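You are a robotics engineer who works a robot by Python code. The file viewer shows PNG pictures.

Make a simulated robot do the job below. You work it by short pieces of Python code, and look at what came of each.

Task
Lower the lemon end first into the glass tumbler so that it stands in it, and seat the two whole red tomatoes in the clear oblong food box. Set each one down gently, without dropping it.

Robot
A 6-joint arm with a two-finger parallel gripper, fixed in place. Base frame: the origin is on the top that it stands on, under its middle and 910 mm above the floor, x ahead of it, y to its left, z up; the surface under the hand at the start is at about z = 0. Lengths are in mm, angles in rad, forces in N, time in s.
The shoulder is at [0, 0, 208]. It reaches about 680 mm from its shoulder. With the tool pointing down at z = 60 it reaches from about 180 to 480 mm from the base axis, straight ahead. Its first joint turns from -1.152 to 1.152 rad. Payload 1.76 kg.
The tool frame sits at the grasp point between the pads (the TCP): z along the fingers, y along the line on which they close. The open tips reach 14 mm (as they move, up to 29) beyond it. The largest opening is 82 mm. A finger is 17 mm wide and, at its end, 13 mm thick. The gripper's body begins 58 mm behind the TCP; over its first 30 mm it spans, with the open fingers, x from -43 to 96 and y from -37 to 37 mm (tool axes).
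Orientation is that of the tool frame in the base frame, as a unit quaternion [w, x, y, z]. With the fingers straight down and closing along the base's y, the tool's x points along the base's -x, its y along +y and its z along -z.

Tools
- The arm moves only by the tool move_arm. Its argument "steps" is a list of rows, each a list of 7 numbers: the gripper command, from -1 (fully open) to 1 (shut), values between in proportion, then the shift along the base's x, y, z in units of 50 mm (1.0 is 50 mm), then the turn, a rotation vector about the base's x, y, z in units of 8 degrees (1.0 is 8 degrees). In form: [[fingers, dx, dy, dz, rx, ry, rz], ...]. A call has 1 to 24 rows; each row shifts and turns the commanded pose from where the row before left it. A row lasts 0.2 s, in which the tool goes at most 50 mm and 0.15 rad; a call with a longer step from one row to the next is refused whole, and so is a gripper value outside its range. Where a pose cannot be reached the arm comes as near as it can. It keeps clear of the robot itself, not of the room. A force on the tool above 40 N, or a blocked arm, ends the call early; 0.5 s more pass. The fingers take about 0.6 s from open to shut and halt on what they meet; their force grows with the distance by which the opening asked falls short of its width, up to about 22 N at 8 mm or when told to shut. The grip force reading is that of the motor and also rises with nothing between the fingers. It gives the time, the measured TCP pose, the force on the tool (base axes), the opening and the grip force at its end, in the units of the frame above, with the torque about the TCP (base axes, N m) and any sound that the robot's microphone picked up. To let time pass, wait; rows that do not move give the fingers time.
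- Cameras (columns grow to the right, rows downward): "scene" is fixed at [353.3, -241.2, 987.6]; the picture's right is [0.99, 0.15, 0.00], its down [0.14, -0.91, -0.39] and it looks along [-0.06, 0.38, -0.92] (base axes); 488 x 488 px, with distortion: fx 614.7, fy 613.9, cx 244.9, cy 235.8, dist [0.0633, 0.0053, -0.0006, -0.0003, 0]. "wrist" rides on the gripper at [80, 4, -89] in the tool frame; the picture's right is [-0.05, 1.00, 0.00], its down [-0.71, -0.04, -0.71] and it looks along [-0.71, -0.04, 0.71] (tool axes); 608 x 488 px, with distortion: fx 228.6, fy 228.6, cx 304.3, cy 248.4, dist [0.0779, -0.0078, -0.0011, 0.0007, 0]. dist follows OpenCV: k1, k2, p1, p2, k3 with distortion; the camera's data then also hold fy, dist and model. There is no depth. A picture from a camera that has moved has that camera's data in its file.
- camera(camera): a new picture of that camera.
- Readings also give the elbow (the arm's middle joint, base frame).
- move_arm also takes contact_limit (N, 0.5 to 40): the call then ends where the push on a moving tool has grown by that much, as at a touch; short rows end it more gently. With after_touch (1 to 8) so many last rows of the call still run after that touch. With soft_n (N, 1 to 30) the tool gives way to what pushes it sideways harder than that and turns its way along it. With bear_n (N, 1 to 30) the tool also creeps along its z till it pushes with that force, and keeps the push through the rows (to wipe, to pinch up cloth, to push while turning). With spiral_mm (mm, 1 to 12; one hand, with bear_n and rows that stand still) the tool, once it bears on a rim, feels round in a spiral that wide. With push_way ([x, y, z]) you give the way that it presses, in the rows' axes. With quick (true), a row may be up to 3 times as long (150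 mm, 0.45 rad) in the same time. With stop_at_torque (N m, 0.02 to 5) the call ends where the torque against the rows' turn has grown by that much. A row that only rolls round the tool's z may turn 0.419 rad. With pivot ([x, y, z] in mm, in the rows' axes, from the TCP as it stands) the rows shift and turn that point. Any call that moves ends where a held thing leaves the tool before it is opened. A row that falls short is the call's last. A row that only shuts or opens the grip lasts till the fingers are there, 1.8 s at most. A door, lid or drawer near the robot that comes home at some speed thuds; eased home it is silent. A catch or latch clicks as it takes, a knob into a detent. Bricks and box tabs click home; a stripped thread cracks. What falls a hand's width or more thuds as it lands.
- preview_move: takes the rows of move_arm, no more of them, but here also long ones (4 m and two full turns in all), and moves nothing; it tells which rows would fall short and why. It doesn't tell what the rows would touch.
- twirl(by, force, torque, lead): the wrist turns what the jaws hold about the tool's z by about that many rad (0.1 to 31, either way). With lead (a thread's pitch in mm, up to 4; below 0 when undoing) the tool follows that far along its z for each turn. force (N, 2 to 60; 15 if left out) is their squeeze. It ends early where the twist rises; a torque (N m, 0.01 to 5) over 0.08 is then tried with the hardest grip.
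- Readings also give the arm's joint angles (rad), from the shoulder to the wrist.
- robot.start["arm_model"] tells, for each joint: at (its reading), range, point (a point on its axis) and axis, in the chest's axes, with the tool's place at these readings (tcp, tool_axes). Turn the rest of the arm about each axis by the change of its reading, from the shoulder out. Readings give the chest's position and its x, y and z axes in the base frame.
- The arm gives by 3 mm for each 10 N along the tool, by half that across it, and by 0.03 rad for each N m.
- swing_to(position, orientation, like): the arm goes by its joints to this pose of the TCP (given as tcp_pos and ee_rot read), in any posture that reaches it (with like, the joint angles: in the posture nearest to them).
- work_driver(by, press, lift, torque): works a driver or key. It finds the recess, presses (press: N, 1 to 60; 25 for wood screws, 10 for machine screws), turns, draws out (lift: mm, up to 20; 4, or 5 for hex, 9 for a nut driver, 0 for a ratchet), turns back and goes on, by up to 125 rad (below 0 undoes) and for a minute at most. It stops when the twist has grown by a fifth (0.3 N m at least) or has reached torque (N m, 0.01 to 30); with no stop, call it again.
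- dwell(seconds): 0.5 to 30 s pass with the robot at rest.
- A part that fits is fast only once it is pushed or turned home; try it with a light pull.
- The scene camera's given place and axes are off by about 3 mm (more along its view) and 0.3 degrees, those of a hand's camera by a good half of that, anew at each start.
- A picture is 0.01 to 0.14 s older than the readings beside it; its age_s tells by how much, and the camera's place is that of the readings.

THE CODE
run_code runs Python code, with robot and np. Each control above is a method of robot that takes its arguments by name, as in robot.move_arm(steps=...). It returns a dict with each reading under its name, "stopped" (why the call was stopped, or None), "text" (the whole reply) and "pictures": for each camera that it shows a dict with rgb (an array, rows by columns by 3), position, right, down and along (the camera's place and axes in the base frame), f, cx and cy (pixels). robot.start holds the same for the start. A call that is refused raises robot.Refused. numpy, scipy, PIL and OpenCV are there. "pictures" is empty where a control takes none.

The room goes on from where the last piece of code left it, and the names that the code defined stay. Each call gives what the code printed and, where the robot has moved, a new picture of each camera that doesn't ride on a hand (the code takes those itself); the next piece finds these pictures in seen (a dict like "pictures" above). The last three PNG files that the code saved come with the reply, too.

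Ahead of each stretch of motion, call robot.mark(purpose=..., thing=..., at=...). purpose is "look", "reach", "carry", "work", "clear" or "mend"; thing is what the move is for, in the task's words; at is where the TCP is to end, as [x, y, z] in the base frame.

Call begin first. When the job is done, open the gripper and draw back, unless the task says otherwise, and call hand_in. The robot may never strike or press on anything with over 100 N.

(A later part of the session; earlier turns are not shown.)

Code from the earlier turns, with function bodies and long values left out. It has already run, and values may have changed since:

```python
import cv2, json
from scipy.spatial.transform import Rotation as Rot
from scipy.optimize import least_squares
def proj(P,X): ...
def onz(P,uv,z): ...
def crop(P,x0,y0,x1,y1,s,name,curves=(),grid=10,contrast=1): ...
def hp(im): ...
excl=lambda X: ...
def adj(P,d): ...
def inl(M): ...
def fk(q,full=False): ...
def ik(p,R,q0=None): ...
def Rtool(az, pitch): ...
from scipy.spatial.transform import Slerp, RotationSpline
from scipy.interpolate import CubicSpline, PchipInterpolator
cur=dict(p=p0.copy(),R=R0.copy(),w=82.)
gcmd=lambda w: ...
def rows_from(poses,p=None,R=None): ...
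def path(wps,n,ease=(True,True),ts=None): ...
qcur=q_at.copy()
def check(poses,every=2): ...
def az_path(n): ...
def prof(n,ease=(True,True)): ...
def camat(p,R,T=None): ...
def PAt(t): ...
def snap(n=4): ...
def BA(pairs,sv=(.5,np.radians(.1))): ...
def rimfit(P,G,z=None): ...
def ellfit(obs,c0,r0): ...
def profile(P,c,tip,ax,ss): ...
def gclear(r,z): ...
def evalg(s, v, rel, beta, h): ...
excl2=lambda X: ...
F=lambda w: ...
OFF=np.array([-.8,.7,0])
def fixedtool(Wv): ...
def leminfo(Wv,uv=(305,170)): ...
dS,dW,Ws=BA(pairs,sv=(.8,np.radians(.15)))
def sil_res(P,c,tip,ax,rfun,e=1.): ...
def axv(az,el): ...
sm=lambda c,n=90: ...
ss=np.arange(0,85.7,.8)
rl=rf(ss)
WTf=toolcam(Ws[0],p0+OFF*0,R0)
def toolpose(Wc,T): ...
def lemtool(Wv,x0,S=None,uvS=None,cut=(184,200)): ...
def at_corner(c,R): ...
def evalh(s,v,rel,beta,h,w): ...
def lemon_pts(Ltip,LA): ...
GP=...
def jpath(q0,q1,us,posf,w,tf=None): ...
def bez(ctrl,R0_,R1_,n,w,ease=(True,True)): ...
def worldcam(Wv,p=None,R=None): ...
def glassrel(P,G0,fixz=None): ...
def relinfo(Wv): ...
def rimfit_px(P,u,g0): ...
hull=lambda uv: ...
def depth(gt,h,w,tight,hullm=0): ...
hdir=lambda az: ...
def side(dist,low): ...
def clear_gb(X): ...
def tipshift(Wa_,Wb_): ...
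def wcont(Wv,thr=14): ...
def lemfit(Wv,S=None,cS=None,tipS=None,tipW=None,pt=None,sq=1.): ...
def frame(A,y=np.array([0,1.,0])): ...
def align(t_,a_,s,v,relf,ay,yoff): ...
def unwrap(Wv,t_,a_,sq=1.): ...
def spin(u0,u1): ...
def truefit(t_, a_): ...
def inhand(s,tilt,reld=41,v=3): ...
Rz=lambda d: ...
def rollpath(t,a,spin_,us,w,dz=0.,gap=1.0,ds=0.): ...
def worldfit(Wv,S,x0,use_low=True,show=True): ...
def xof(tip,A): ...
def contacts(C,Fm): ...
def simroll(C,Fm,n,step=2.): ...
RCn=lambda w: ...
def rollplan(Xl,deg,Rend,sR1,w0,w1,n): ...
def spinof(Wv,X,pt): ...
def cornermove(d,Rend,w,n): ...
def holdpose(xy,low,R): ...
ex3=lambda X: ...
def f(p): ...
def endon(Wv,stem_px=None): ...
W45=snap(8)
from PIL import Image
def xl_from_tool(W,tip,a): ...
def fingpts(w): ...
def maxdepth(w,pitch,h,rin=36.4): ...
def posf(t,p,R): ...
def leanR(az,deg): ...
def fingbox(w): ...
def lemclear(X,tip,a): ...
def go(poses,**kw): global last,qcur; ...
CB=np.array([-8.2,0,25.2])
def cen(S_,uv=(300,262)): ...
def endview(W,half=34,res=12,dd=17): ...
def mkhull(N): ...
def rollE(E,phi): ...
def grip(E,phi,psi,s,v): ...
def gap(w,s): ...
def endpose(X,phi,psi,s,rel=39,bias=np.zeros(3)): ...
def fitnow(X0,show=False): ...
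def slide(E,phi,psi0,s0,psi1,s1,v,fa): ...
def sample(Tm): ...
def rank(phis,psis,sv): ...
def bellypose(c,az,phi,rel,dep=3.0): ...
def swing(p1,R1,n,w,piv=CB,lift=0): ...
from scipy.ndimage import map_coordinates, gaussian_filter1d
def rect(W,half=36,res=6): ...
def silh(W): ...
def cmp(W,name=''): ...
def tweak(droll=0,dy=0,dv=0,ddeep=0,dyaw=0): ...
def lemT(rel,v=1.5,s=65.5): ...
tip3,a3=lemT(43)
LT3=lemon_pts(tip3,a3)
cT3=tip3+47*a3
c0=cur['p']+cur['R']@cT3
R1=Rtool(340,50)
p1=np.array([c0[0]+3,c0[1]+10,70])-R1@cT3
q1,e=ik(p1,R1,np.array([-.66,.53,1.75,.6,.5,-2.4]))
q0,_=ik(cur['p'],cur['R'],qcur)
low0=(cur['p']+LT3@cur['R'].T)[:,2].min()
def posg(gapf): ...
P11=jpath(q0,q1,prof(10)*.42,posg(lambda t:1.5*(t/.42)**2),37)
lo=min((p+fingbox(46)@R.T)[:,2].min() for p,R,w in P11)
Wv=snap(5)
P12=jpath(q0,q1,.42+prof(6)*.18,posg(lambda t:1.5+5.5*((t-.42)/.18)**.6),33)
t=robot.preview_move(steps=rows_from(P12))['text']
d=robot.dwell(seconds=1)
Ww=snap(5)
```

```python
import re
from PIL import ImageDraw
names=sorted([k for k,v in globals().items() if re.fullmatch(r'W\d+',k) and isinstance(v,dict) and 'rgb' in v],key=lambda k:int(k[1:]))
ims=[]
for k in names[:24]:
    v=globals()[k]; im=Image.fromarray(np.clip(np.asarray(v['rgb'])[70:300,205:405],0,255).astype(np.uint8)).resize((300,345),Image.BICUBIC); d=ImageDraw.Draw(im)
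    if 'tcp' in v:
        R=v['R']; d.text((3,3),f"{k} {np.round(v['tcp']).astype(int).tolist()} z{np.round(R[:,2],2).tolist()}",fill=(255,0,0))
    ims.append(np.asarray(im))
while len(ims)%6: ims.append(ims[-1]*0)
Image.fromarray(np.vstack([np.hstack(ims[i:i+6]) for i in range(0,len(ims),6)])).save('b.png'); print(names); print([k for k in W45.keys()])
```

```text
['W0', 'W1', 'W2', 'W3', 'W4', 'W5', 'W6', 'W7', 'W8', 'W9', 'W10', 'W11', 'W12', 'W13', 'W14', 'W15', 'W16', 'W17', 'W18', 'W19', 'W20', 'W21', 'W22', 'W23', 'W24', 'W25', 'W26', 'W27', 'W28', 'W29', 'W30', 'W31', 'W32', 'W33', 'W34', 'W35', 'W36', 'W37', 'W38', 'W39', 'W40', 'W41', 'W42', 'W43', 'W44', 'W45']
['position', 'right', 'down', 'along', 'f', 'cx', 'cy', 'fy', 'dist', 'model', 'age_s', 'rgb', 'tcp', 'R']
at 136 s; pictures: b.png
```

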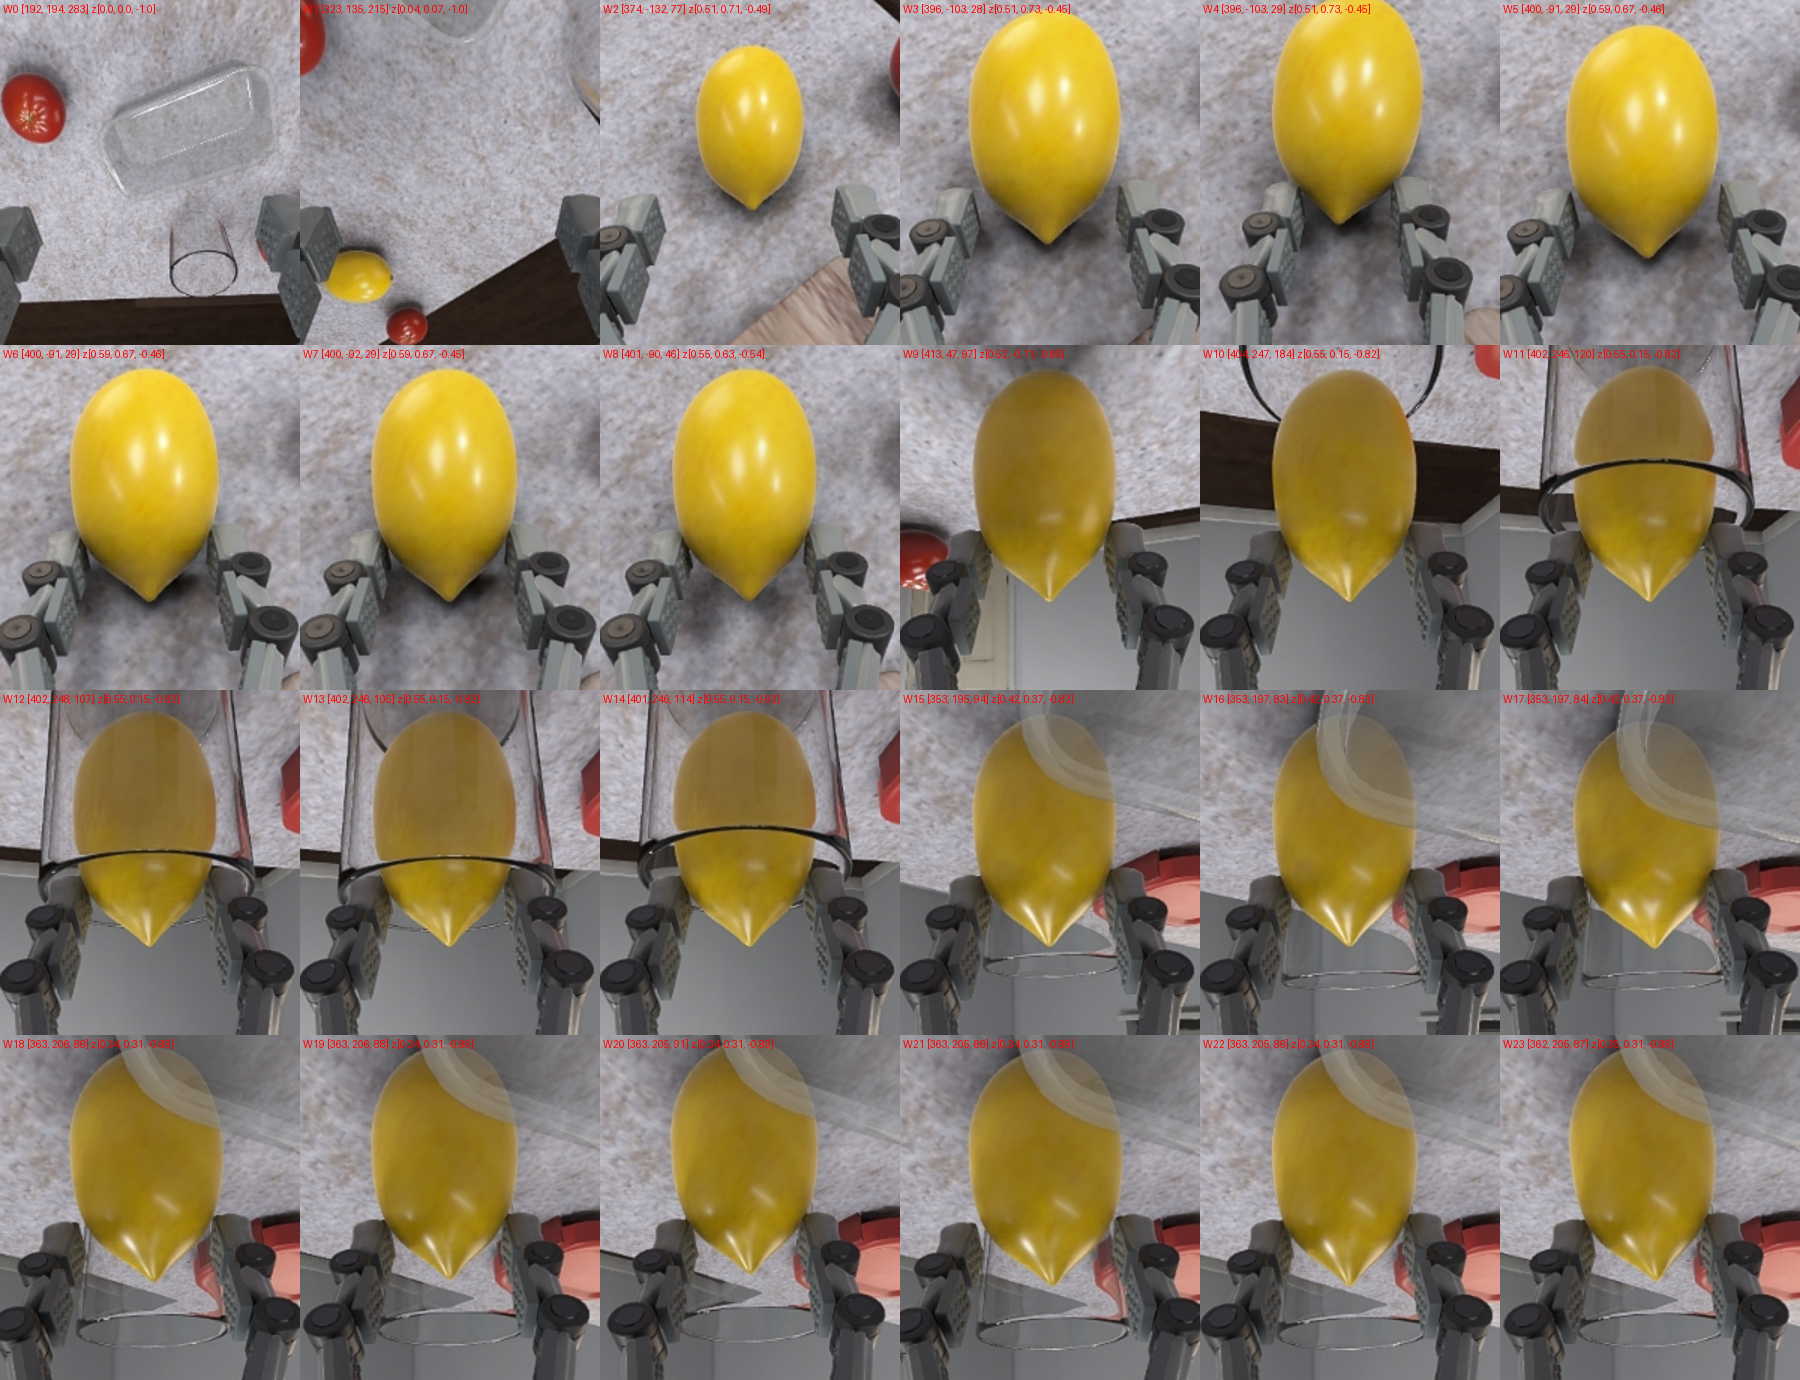

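```python
d=robot.dwell(seconds=3); print(d['text'])
Wx=snap(5); cmp(Wx)
def knuck(W):
    g=np.asarray(W['rgb']).astype(float).mean(2); out=[]
    g0=np.asarray(Ww['rgb']).astype(np.float32).mean(2)
    for (u0,u1,v0,v1) in ((208,238,248,290),(368,400,242,285)):
        res=cv2.matchTemplate(g.astype(np.float32)[v0-4:v1+4,u0-8:u1+8],g0[v0:v1,u0:u1],cv2.TM_CCOEFF_NORMED); res=cv2.resize(res,None,fx=20,fy=20,interpolation=cv2.INTER_CUBIC); k=np.unravel_index(res.argmax(),res.shape); out.append((k[1]+.5)/20-.5-8)
    return round(out[1]-out[0],2)
print({n:knuck(globals()[n]) for n in 'W7 W9 W13 W45 W40 W36 Wa Wt Wu Wv Ww Wx'.split()})
for n in ('Wu','Wv','Wx'):
    W_=globals()[n]; print(n,W_['tcp'],np.round(toolpose(adj(W_,dW),WTf)[0],1))
print('CoM s',(ss*rl**2).sum()/(rl**2).sum(),'vol',np.pi*(rl**2).sum()*.8/1000)
```

```text
time_s: 139.3
tcp_pos: [382.8, 123.9, 78.3]
ee_rot: [-0.13, 0.866, -0.472, 0.1]
contact_force: [-0.3, 0.2, -1.0]
mean force: [-0.08, -0.18, -0.63]
moment: [-0.03, 0.05, -0.03]
grip_width: 44.9
gripper_force: 19.6
joint angles: [-0.286, 0.492, 0.0, 1.759, -0.051, 0.564, -1.822]
elbow: [127.0, 37.8, 397.8]
chest position: [-0.8, 0.7, 208.4]
chest axes: [[1.0, 0.0, 0.0], [0.0, 1.0, 0.0], [0.0, 0.0, 1.0]]
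 centre [-1.1  -1.03] stem [ 0.63 -0.1 ] r 28.15 deeper by 2.0 roll -2
{'W7': np.float64(8.4), 'W9': np.float64(5.5), 'W13': np.float64(4.1), 'W45': np.float64(4.15), 'W40': np.float64(1.1), 'W36': np.float64(-0.6), 'Wa': np.float64(-2.4), 'Wt': np.float64(12.25), 'Wu': np.float64(7.4), 'Wv': np.float64(1.55), 'Ww': np.float64(0.0), 'Wx': np.float64(0.0)}
Wu [371.7  94.9  36.7] [374.3  93.9  36.6]
Wv [382.4 111.4  63.1] [384.7 112.2  63.8]
Wx [382.8 124.   78.4] [385.1 124.9  78.4]
CoM s 45.69419149117677 vol 132.6545725251019
at 139 s; pictures: scene, w.png
```

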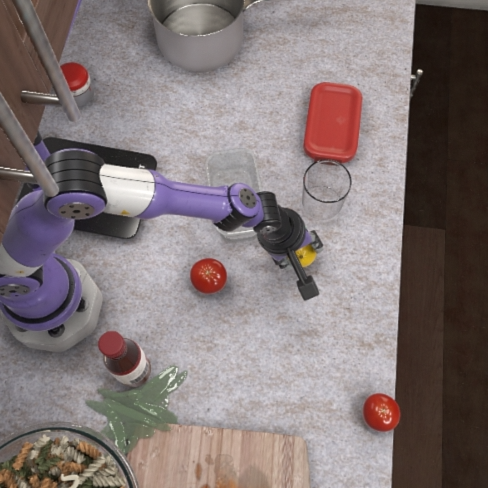

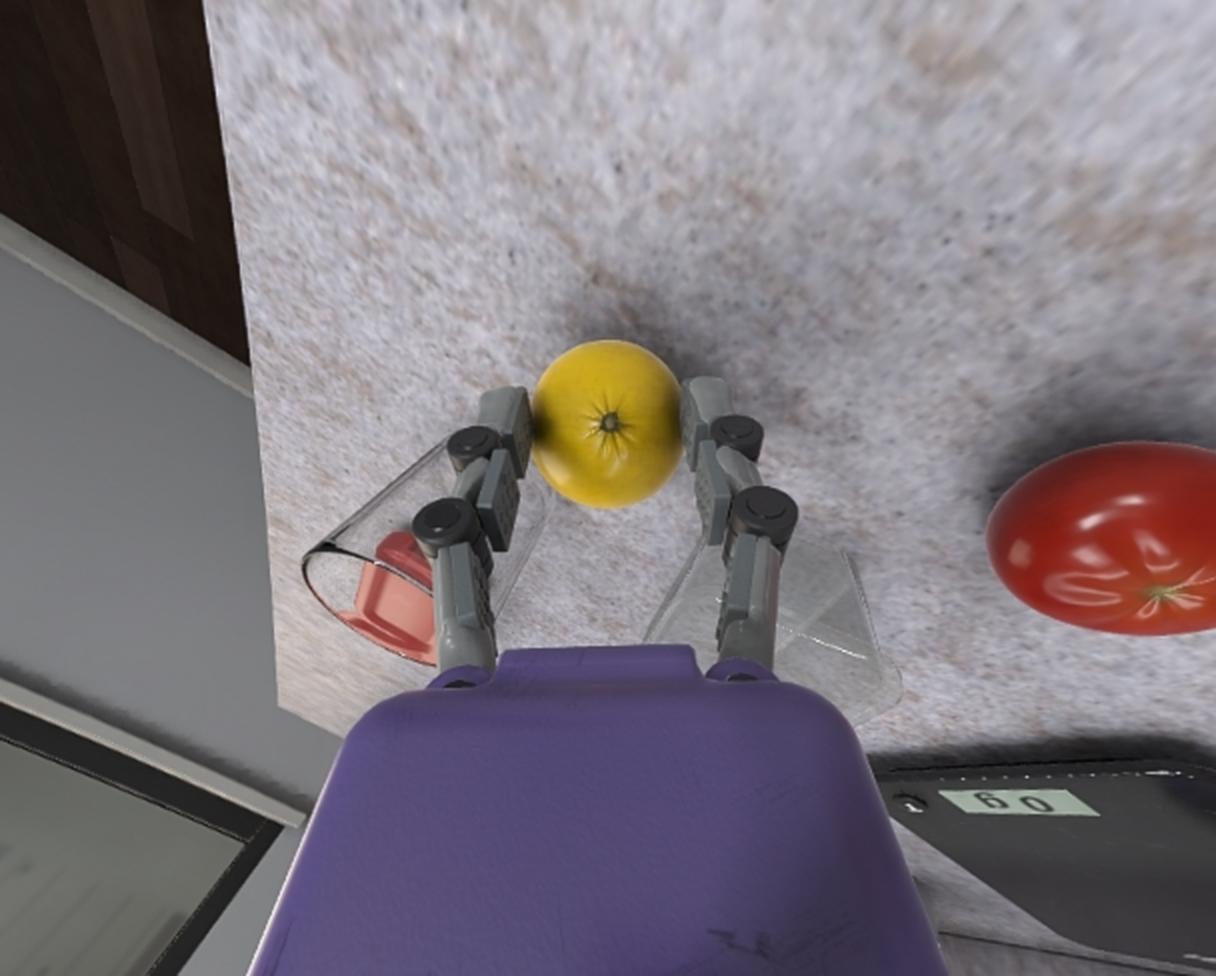

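```python
def lemT2(rel,yaw,v=1.8,s=67.5):
    tip,a=lemT(rel,v,s); V=np.array([a[2],0,-a[0]]); D=-a*np.cos(np.radians(yaw))+np.array([0,1,0])*np.sin(np.radians(yaw)); return CB+[0,.5,0]-v*V+s*D,-D
tip4,a4=lemT2(37,-3.5); LT4=lemon_pts(tip4,a4)
Rn=cur['R']; X=cur['p']+LT4@Rn.T; k=X[:,2].argmin(); nip=cur['p']+Rn@tip4
print('tilt',np.degrees(np.arccos((Rn@a4)[2])),Rn@a4,'lowest',X[k],'nipple',nip,'pinch',cur['p']+Rn@CB)
for az in (305,315,325):
    R=Rtool(az,78); p=nip-R@tip4; q,e=ik(p,R,qcur); print(az,np.round(p),np.round(q,2),round(e,1),clear_gb(p+np.r_[GP,fingbox(45)]@R.T),clear_gb(p+LT4@R.T),np.round(R@a4,2),np.degrees(Rot.from_matrix(R@Rn.T).as_rotvec()).round())
```

```text
tilt 40.305344935127906 [ 0.0388698  -0.64569203  0.76260799] lowest [385.69600729 174.60707746   1.25770109] nipple [385.47192668 176.26373154   1.62276191] pinch [387.40011601 134.00502425  54.21651598]
305 [399. 150.  90.] [-0.51  0.8   1.16  0.48  1.11 -2.11] 0.0 (32.2, 60.0) (27.3, 42.9) [ 0.19 -0.38  0.9 ] [-18.  10.   0.]
315 [404. 153.  90.] [-0.5   0.79  1.18  0.43  1.07 -2.24] 0.0 (24.7, 67.8) (25.2, 45.2) [ 0.26 -0.34  0.9 ] [-19.   9.  10.]
325 [408. 156.  90.] [-0.49  0.78  1.2   0.37  1.04 -2.37] 0.0 (17.3, 74.8) (23.1, 46.7) [ 0.31 -0.29  0.9 ] [-20.   7.  20.]
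at 139 s; pictures: none, as the robot has not moved
```

```python
R=Rtool(305,78); pA=nip+[0,0,1.6]-R@tip4; P13=swing(pA,R,8,33,piv=tip4); check(P13,4)
t=robot.preview_move(steps=rows_from(P13))['text']; print(t); assert 'every row' in t
robot.mark(purpose="carry",thing="lemon",at=[float(x) for x in pA])
r=go(P13); d=robot.dwell(seconds=2); print(d['mean force'],d['grip_width'],d['gripper_force']); Wy=snap(5); cmp(Wy); print(knuck(Wy),np.round(toolpose(adj(Wy,dW),WTf)[0],1))
```

```text
max step 5.540474620615201 0.06043225276809136
0 [385. 125.  79.] [-0.29  0.5   1.73 -0.04  0.6  -1.83] 0.0 [[127, 39, 398], [291, 88, 296], [330, 102, 264]] cam [414.  35. 161.]
4 [394. 141.  88.] [-0.43  0.66  1.41  0.23  0.93 -1.93] 0.0 [[146, 68, 375], [315, 146, 303], [360, 154, 279]] cam [433.  67. 182.]
7 [399. 150.  91.] [-0.51  0.8   1.15  0.49  1.11 -2.12] 0.0 [[160, 89, 351], [328, 184, 299], [376, 183, 282]] cam [444.  87. 190.]
every row is in reach
time_s: 141.1
tcp_pos: [397.3, 149.8, 89.6]
contact_force: [-0.7, -0.3, -1.2]
moment: [-0.03, -0.01, 0.01]
grip_width: 44.9
gripper_force: 19.7
joint angles: [-0.513, 0.798, 0.0, 1.164, 0.487, 1.114, -2.112]
err [-2.2 -0.1 -1.8] [-0.08  0.   -0.09]
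[-0.02, 0.07, -1.17] 44.9 19.8
 centre [-1.05 -1.04] stem [ 0.87 -0.55] r 28.06 deeper by 1.5 roll -2
-0.85 [400.3 150.4  91.4]
at 143 s; pictures: scene, w.png
```

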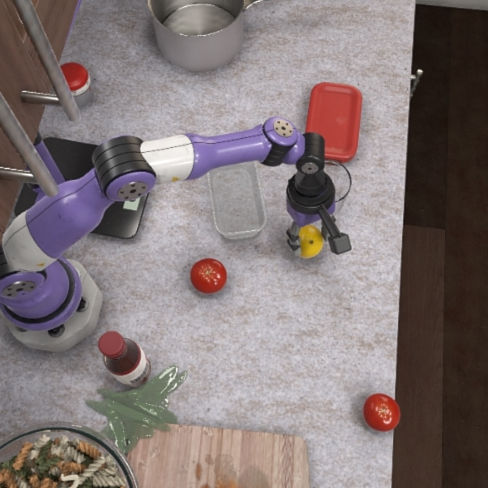

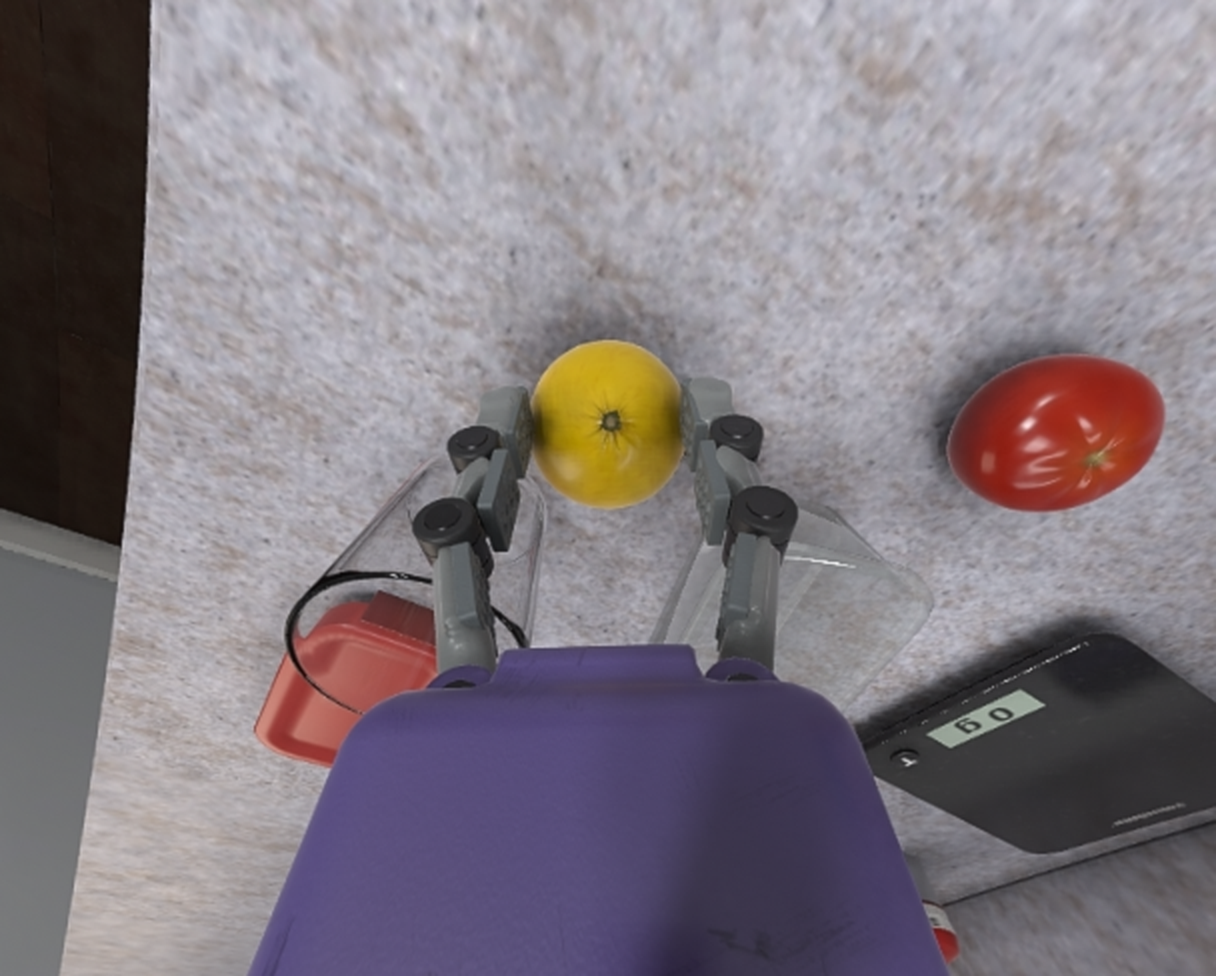

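```python
p_=cur['p'].copy(); Rk=cur['R']
r=go([(p_+[0,0,z],Rk,33) for z in (1.2,3,4)]); d=robot.dwell(seconds=1.5); print(d['mean force'],d['grip_width'],d['gripper_force']); Wz=snap(5); cmp(Wz); print(knuck(Wz),np.round(toolpose(adj(Wz,dW),WTf)[0],1))
```

```text
time_s: 144.1
tcp_pos: [398.4, 149.7, 94.2]
contact_force: [-0.7, 0.3, -0.9]
moment: [0.0, -0.03, 0.02]
grip_width: 44.9
gripper_force: 19.3
joint angles: [-0.513, 0.792, 0.0, 1.157, 0.496, 1.122, -2.122]
err [-1.1 -0.2 -1.2] [-0.03 -0.15 -0.08]
[0.23, 0.07, -1.31] 44.9 19.0
 centre [-1.07 -1.06] stem [ 0.88 -0.55] r 28.06 deeper by 1.4 roll -3
-1.2 [400.2 151.8  96. ]
at 146 s; pictures: scene, w.png
```

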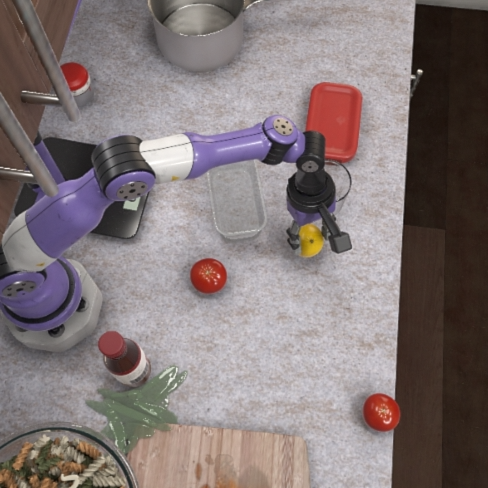

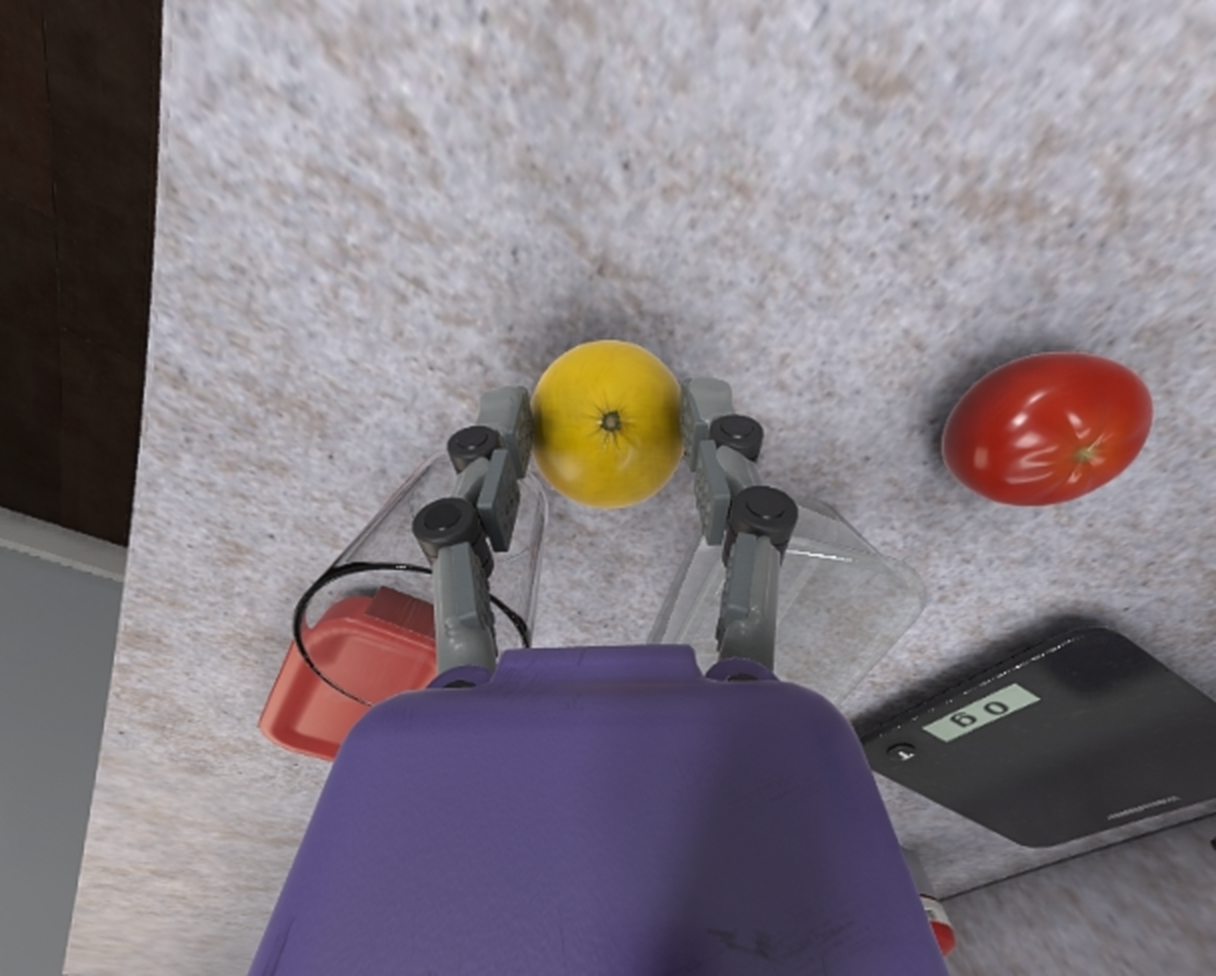

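```python
Rc=Rtool(357,54); c_=cur['p']+cur['R']@CB; print(c_)
Gc=np.array([414.0,250.8,0])-OFF; hd=hdir(357); cend=Gc-2.0*hd+[0,0,140]
K=np.array([c_,[392,150,102],[393,160,146],[400,200,172],[410,243,168],cend]); ts=np.array([0,.2,.42,.62,.82,1])
Rs=Rot.from_matrix([cur['R'],Rtool(322,62),Rtool(338,53),Rtool(349,50),Rtool(356,52),Rc])
us=prof(24); from scipy.interpolate import CubicSpline
Cc=PchipInterpolator(ts,K)(us); RR=Slerp(ts,Rs)(us).as_matrix(); P14=[(c-R@CB,R,33) for c,R in zip(Cc,RR)]
check(P14,2)
print([(clear_gb(p+np.r_[GP,fingbox(45)]@R.T)[0],clear_gb(p+LT4@R.T)[0]) for p,R,w in P14])
acc=np.diff(np.r_[[c_],[c_],Cc,[Cc[-1]]],2,axis=0)/.04; print('acc',np.abs(acc).max(0))
print(robot.preview_move(steps=rows_from(P14))['text'])
```

```text
[397.9019968  152.19912063  69.04514525]
max step 12.87294916982422 0.09684443501745635
0 [399. 150.  97.] [-0.52  0.79  1.16  0.52  1.11 -2.16] 0.0 [[157, 90, 353], [324, 187, 303], [373, 185, 287]] cam [443.  89. 197.]
2 [395. 150. 107.] [-0.57  0.73  1.24  0.62  1.03 -2.27] 0.0 [[145, 94, 363], [306, 198, 308], [355, 194, 292]] cam [438.  99. 212.]
4 [390. 152. 122.] [-0.65  0.65  1.36  0.73  0.89 -2.4 ] 0.0 [[127, 97, 377], [277, 212, 314], [326, 206, 298]] cam [429. 117. 236.]
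6 [387. 154. 140.] [-0.7   0.57  1.46  0.76  0.79 -2.49] 0.0 [[111, 93, 389], [256, 214, 324], [305, 208, 308]] cam [422. 130. 258.]
8 [386. 159. 160.] [-0.73  0.49  1.53  0.76  0.71 -2.58] 0.0 [[97, 86, 400], [238, 212, 337], [287, 207, 320]] cam [416. 143. 280.]
10 [385. 167. 176.] [-0.75  0.43  1.58  0.75  0.65 -2.65] 0.0 [[86, 80, 408], [225, 210, 347], [274, 207, 331]] cam [411. 157. 298.]
12 [388. 186. 192.] [-0.78  0.42  1.54  0.74  0.64 -2.72] 0.0 [[83, 82, 409], [220, 217, 357], [270, 217, 343]] cam [411. 179. 314.]
14 [391. 207. 197.] [-0.8   0.44  1.49  0.72  0.64 -2.77] 0.0 [[84, 87, 406], [219, 227, 360], [269, 229, 346]] cam [414. 203. 319.]
16 [397. 231. 195.] [-0.82  0.51  1.37  0.7   0.68 -2.82] 0.0 [[92, 98, 397], [226, 241, 359], [276, 245, 347]] cam [422. 228. 318.]
18 [401. 244. 192.] [-0.81  0.55  1.31  0.67  0.7  -2.84] 0.0 [[97, 103, 391], [233, 246, 358], [282, 253, 346]] cam [428. 243. 314.]
20 [404. 249. 180.] [-0.81  0.59  1.3   0.64  0.7  -2.83] 0.0 [[103, 107, 386], [238, 249, 348], [287, 256, 336]] cam [433. 248. 301.]
22 [405. 251. 168.] [-0.8   0.61  1.31  0.61  0.68 -2.81] 0.0 [[106, 109, 383], [241, 249, 339], [290, 257, 325]] cam [435. 249. 289.]
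23 [405. 251. 165.] [-0.8   0.61  1.32  0.6   0.67 -2.8 ] 0.0 [[106, 109, 383], [242, 248, 337], [291, 257, 322]] cam [435. 249. 286.]
[(31.5, 27.7), (30.7, 29.2), (30.5, 30.8), (31.9, 32.3), (33.8, 33.3), (34.5, 33.7), (37.3, 32.7), (42.2, 31.4), (48.4, 30.8), (54.6, 30.8), (60.6, 30.2), (67.2, 28.1), (73.1, 25.2), (77.7, 19.6), (79.5, 15.1), (79.8, 15.3), (77.0, 21.7), (75.3, 27.3), (73.5, 28.7), (69.0, 26.9), (61.5, 22.6), (54.6, 18.1), (49.6, 15.2), (47.1, 14.0)]
acc [ 23.32154385 120.41362081  95.94160593]
every row is in reach
at 146 s; pictures: scene
```

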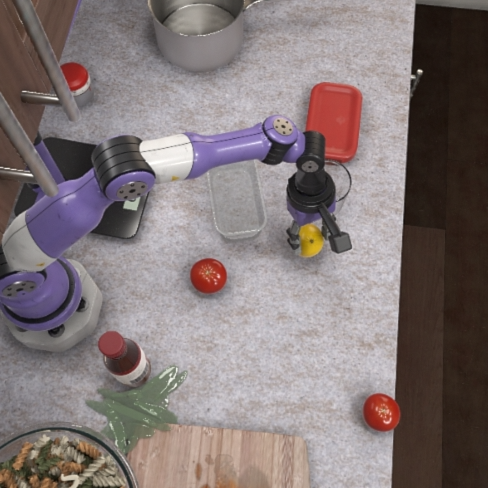

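```python
robot.mark(purpose="carry",thing="lemon",at=[float(x) for x in (cend-[0,0,62]-Rc@CB)])
r=go(P14); V1=snap(5); cmp(V1); print(knuck(V1))
def glassnow(W,show=True):
    pt=W['tcp']+OFF; Pw=camat(pt,W['R'],fixedtool(W)); g,wd,n,sd=glassrel(Pw,[414,251,90.3,38.7]); c=pt+W['R']@CB; R=W['R']; y=R[:,1]; h_=np.array([R[0,2],R[1,2],0]); h_/=np.linalg.norm(h_)
    print('glass',np.round(g,1),n,round(sd,2),'corner',np.round(c,1),'h',round((g[:3]-c)@h_,1),'lateral (glass along tool y)',round((g[:2]-c[:2])@y[:2],1),'depth',round(g[2]-c[2],1),'y tilt',round(np.degrees(y[2]),2))
    if show:
        a=np.linspace(0,2*np.pi,120); Image.fromarray(crop(Pw,224,135,384,295,6,None,curves=[proj(Pw,np.c_[g[0]+g[3]*np.cos(a),g[1]+g[3]*np.sin(a),g[2]+0*a])],grid=0)).save('b.png')
    return g,c
g,c=glassnow(V1)
```

```text
time_s: 150.6
tcp_pos: [402.5, 250.2, 165.7]
contact_force: [-0.1, -0.5, -1.2]
moment: [0.03, -0.03, 0.01]
grip_width: 44.9
gripper_force: 19.4
joint angles: [-0.799, 0.6, 0.0, 1.332, 0.595, 0.665, -2.793]
err [-2.1 -0.4  0.5] [ 0.12 -0.15  0.03]
Traceback (most recent call last):
  File "code111", line 19, in cmp
    f,st,pol=silh(W); cc=[(np.roll(pol,-k,1)*ref[2]).sum() for k in range(-90,91)]
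             ~~~~^^^
  File "code111", line 8, in silh
    im=rect(W); ch=im[...,0]-im[...,2]; ang=np.radians(np.r_[35:146:4,215:326:4]); rr_=np.arange(20,35,.1); c=np.zeros(2)
  File "code111", line 5, in rect
    u=proj(T,X.reshape(-1,3)).reshape(len(g),len(g),2).astype(np.float32)
      ~~~~^^^^^^^^^^^^^^^^^^^
  File "code2", line 14, in proj
    uv,_=cv2.projectPoints(c,np.zeros(3),np.zeros(3),K(P),P['dist'])
                                                     ~^^^
TypeError: 'numpy.ndarray' object is not callable
at 151 s; pictures: scene, w.png
```

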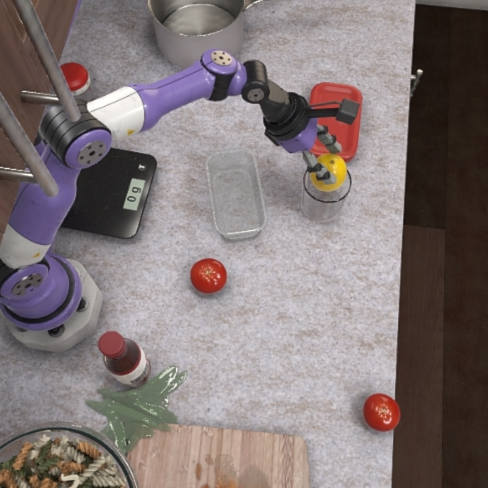

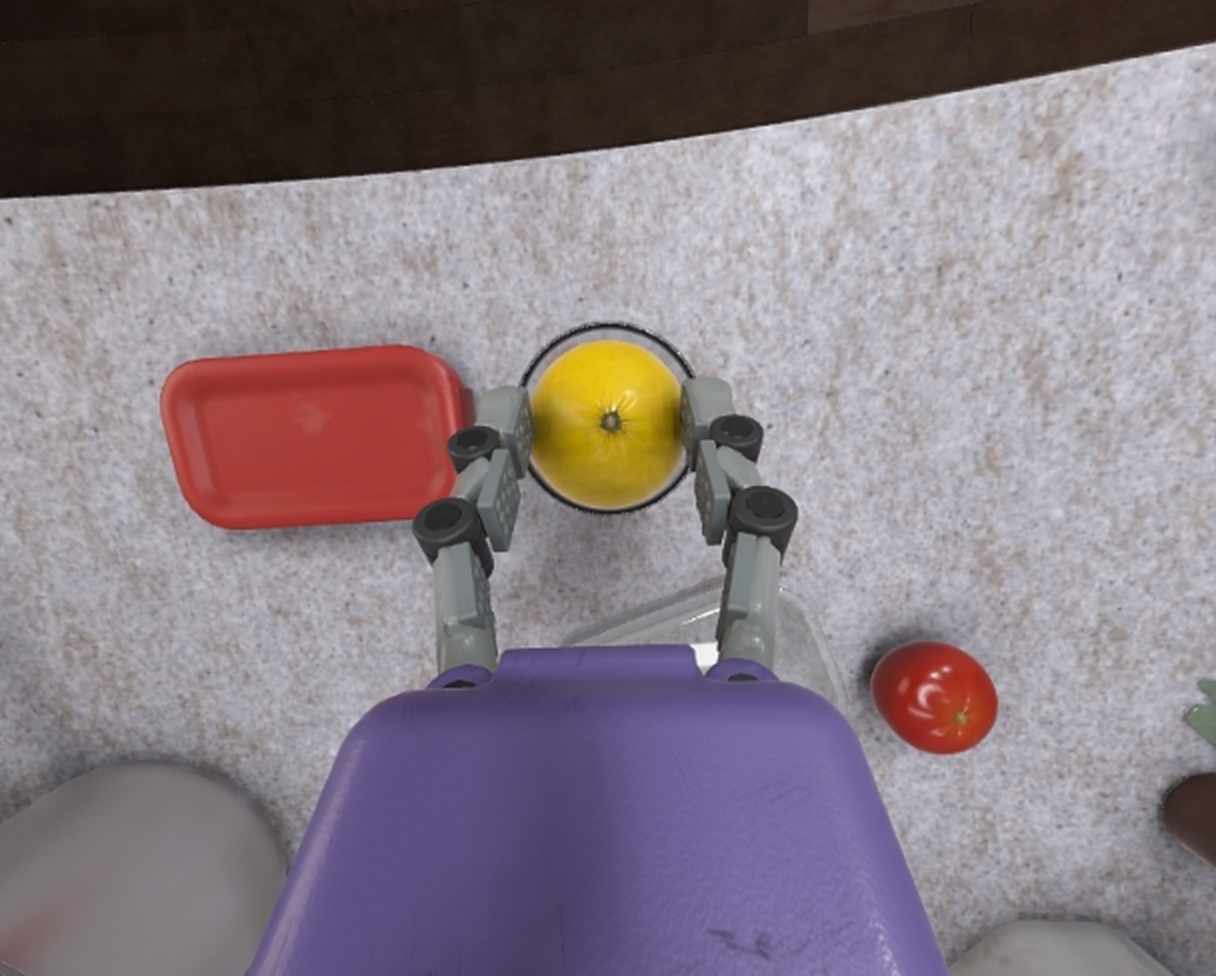

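```python
def K(P): return np.array([[P['f'],0,P['cx']],[0,P.get('fy',P['f']),P['cy']],[0,0,1.]])
cmp(V1); print(knuck(V1))
def glassnow(W,show=True):
    pt=W['tcp']+OFF; Pw=camat(pt,W['R'],fixedtool(W)); R=W['R']; g=np.array([414,251,90.3,38.7]); im=np.asarray(W['rgb']).astype(float).max(2)
    h_=np.array([R[0,2],R[1,2],0]); h_/=np.linalg.norm(h_); a0=np.arctan2(h_[1],h_[0]); ang=a0+np.radians(np.r_[-50:51:3,130:231:3])
    for it,wd in enumerate((5,3,3)):
        U=[]
        for a in ang:
            rr_=g[3]+np.arange(-wd,wd+.01,.1); u=proj(Pw,np.c_[g[0]+rr_*np.cos(a),g[1]+rr_*np.sin(a),g[2]+0*rr_]); pr=gaussian_filter1d(map_coordinates(im,[u[:,1],u[:,0]],order=1),4); k=pr.argmin()
            if pr[k]<110 and 5<k<len(pr)-5:
                w=np.clip(min(pr[0],pr[-1],pr[k]+50)-pr,0,None); U.append((u*w[:,None]).sum(0)/w.sum())
        U=np.array(U); f=lambda p:np.r_[np.linalg.norm(onz(Pw,U,p[2])[:,:2]-p[:2],axis=1)-p[3],(p[3]-38.7)*5,(p[2]-90.3)*.3]; rr2=least_squares(f,g,loss='soft_l1',f_scale=.3); g=rr2.x
    c=pt+R@CB; y=R[:,1]
    print('glass',np.round(g,1),len(U),round(np.std(rr2.fun),2),'corner',np.round(c,1),'h',round((g[:3]-c)@h_,1),'lateral (glass along tool y)',round((g[:2]-c[:2])@y[:2],1),'depth',round(g[2]-c[2],1),'y tilt',round(np.degrees(y[2]),2))
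    if show:
        a=np.linspace(0,2*np.pi,120); Image.fromarray(crop(Pw,214,135,394,295,6,None,curves=[proj(Pw,np.c_[g[0]+g[3]*np.cos(a),g[1]+g[3]*np.sin(a),g[2]+0*a]),proj(Pw,pt+fingpts(44.6)@R.T)],grid=0)).save('b.png')
    return g,c
g,c=glassnow(V1)
```

```text
centre [-1.06 -1.06] stem [ 1.02 -0.56] r 28.08 deeper by 1.6 roll 20
1.2
glass [413.4 251.8  87.3  38.7] 68 0.13 corner [409.9 250.5 140.5] h 3.4 lateral (glass along tool y) -1.4 depth -53.2 y tilt -0.13
at 151 s; pictures: b.png
```

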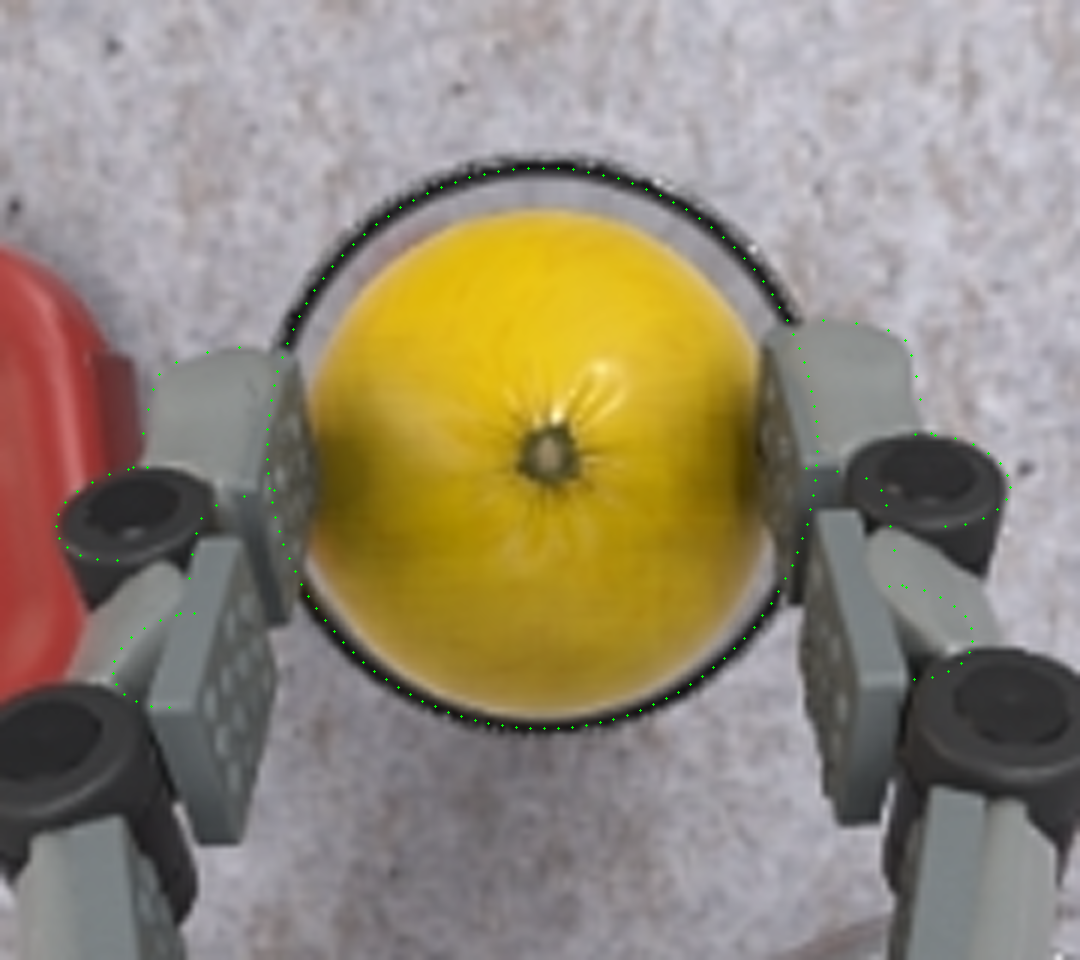

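```python
p_=cur['p'].copy(); pn_=p_+[1.2,1.2,-44]
r=go([(p_+(pn_-p_)*t,Rc,33) for t in prof(8)]); V2=snap(5); cmp(V2); g,c=glassnow(V2)
```

```text
time_s: 152.4
tcp_pos: [404.6, 252.0, 119.7]
contact_force: [1.0, -0.7, -0.8]
moment: [0.0, -0.01, -0.01]
grip_width: 44.9
gripper_force: 19.6
joint angles: [-0.796, 0.672, 0.0, 1.401, 0.539, 0.545, -2.702]
err [-1.2  0.2 -1.5] [ 0.12 -0.15  0.03]
 centre [-1.02 -1.06] stem [ 1.02 -0.56] r 28.05 deeper by 1.4 roll 19
glass [414.6 251.2  86.2  38.7] 67 0.2 corner [412.  252.3  94.5] h 2.6 lateral (glass along tool y) 1.0 depth -8.3 y tilt -0.13
at 152 s; pictures: scene, w.png, b.png
```

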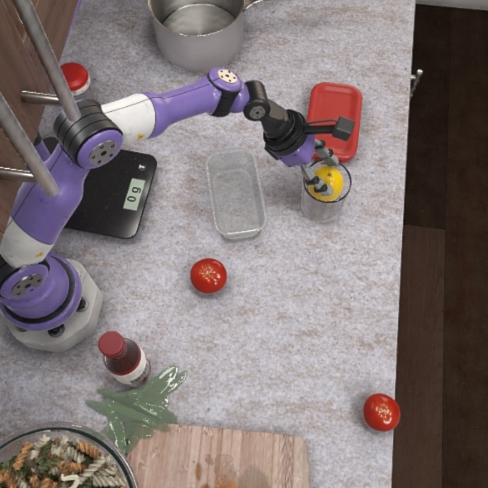

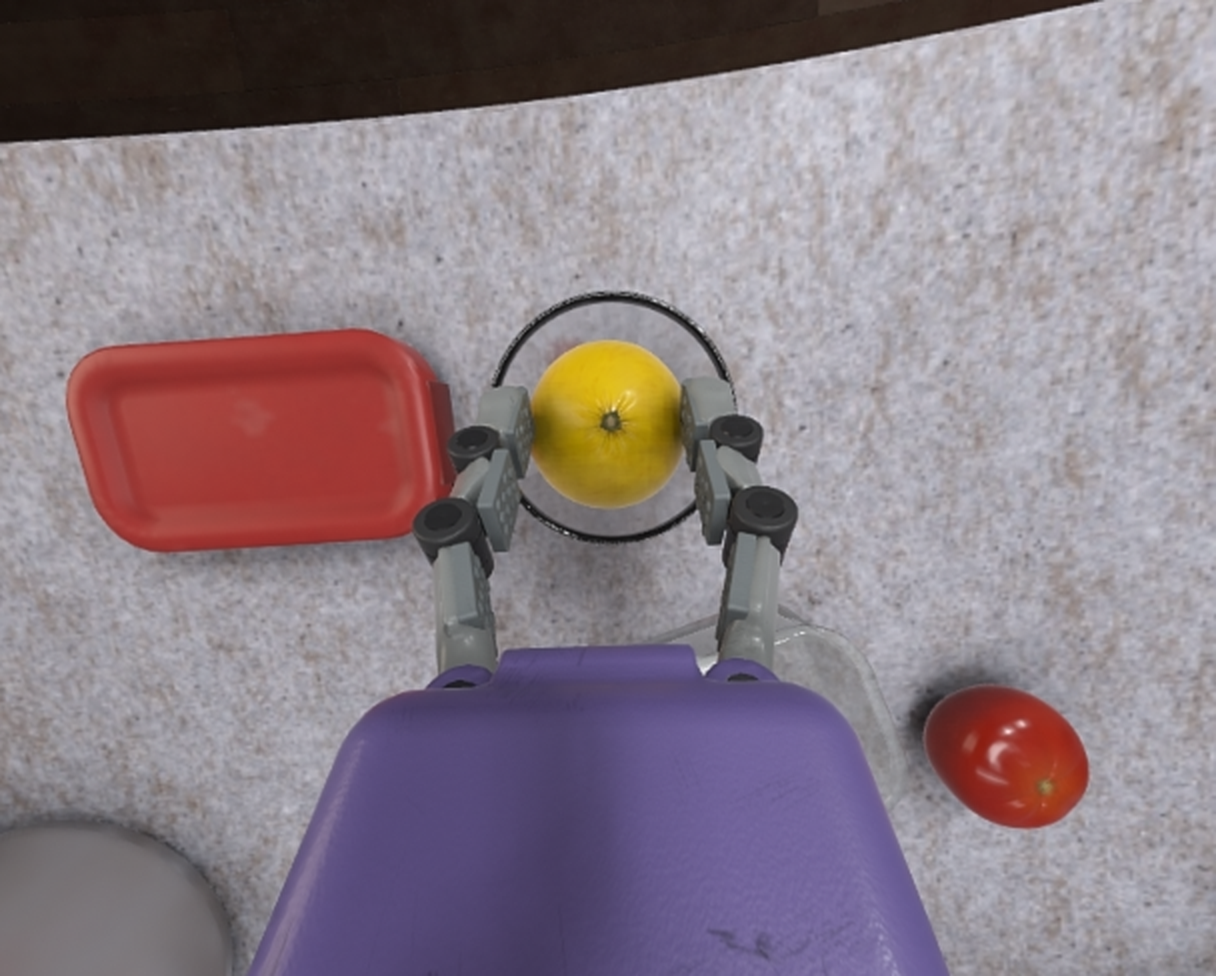

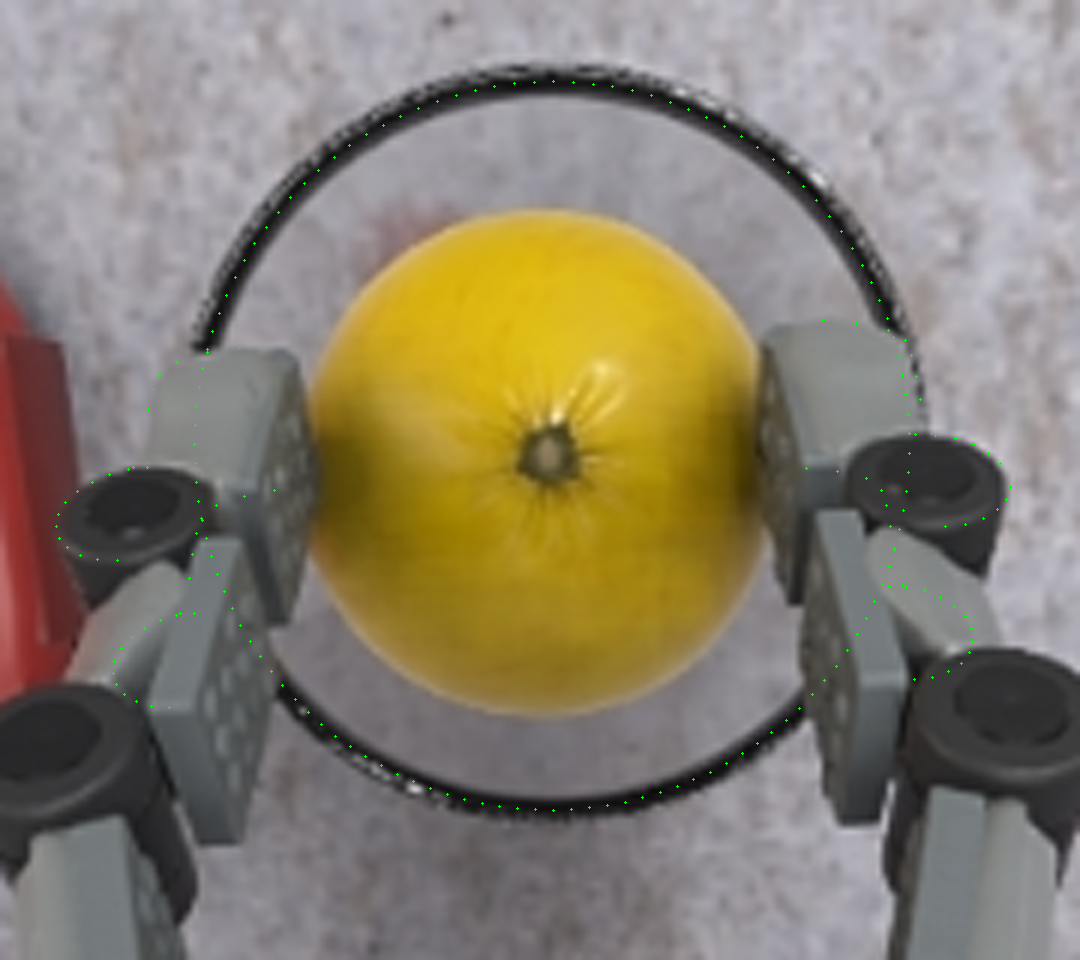

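```python
p_=cur['p'].copy(); pn_=p_+[.6,-.7,-9]
r=go([(p_+[.4,-.5,-2],Rc,33),(p_+[.6,-.7,-4.5],Rc,33),(p_+[.6,-.7,-7],Rc,33),(pn_,Rc,33)],contact_limit=3); V3=snap(5); cmp(V3); g,c=glassnow(V3)
```

```text
time_s: 153.6
tcp_pos: [405.0, 251.3, 111.8]
contact_force: [0.5, 0.3, -1.3]
moment: [0.03, 0.01, 0.0]
grip_width: 44.9
gripper_force: 19.8
joint angles: [-0.791, 0.688, 0.0, 1.415, 0.529, 0.518, -2.688]
err [-1.4  0.2 -0.4] [ 0.19 -0.26  0.17]
 centre [-1.03 -1.05] stem [ 1.02 -0.56] r 28.05 deeper by 1.4 roll 19
glass [414.4 251.5  87.6  38.7] 68 0.22 corner [412.5 251.7  86.6] h 1.9 lateral (glass along tool y) 0.1 depth 0.9 y tilt -0.2
at 154 s; pictures: scene, w.png, b.png
```

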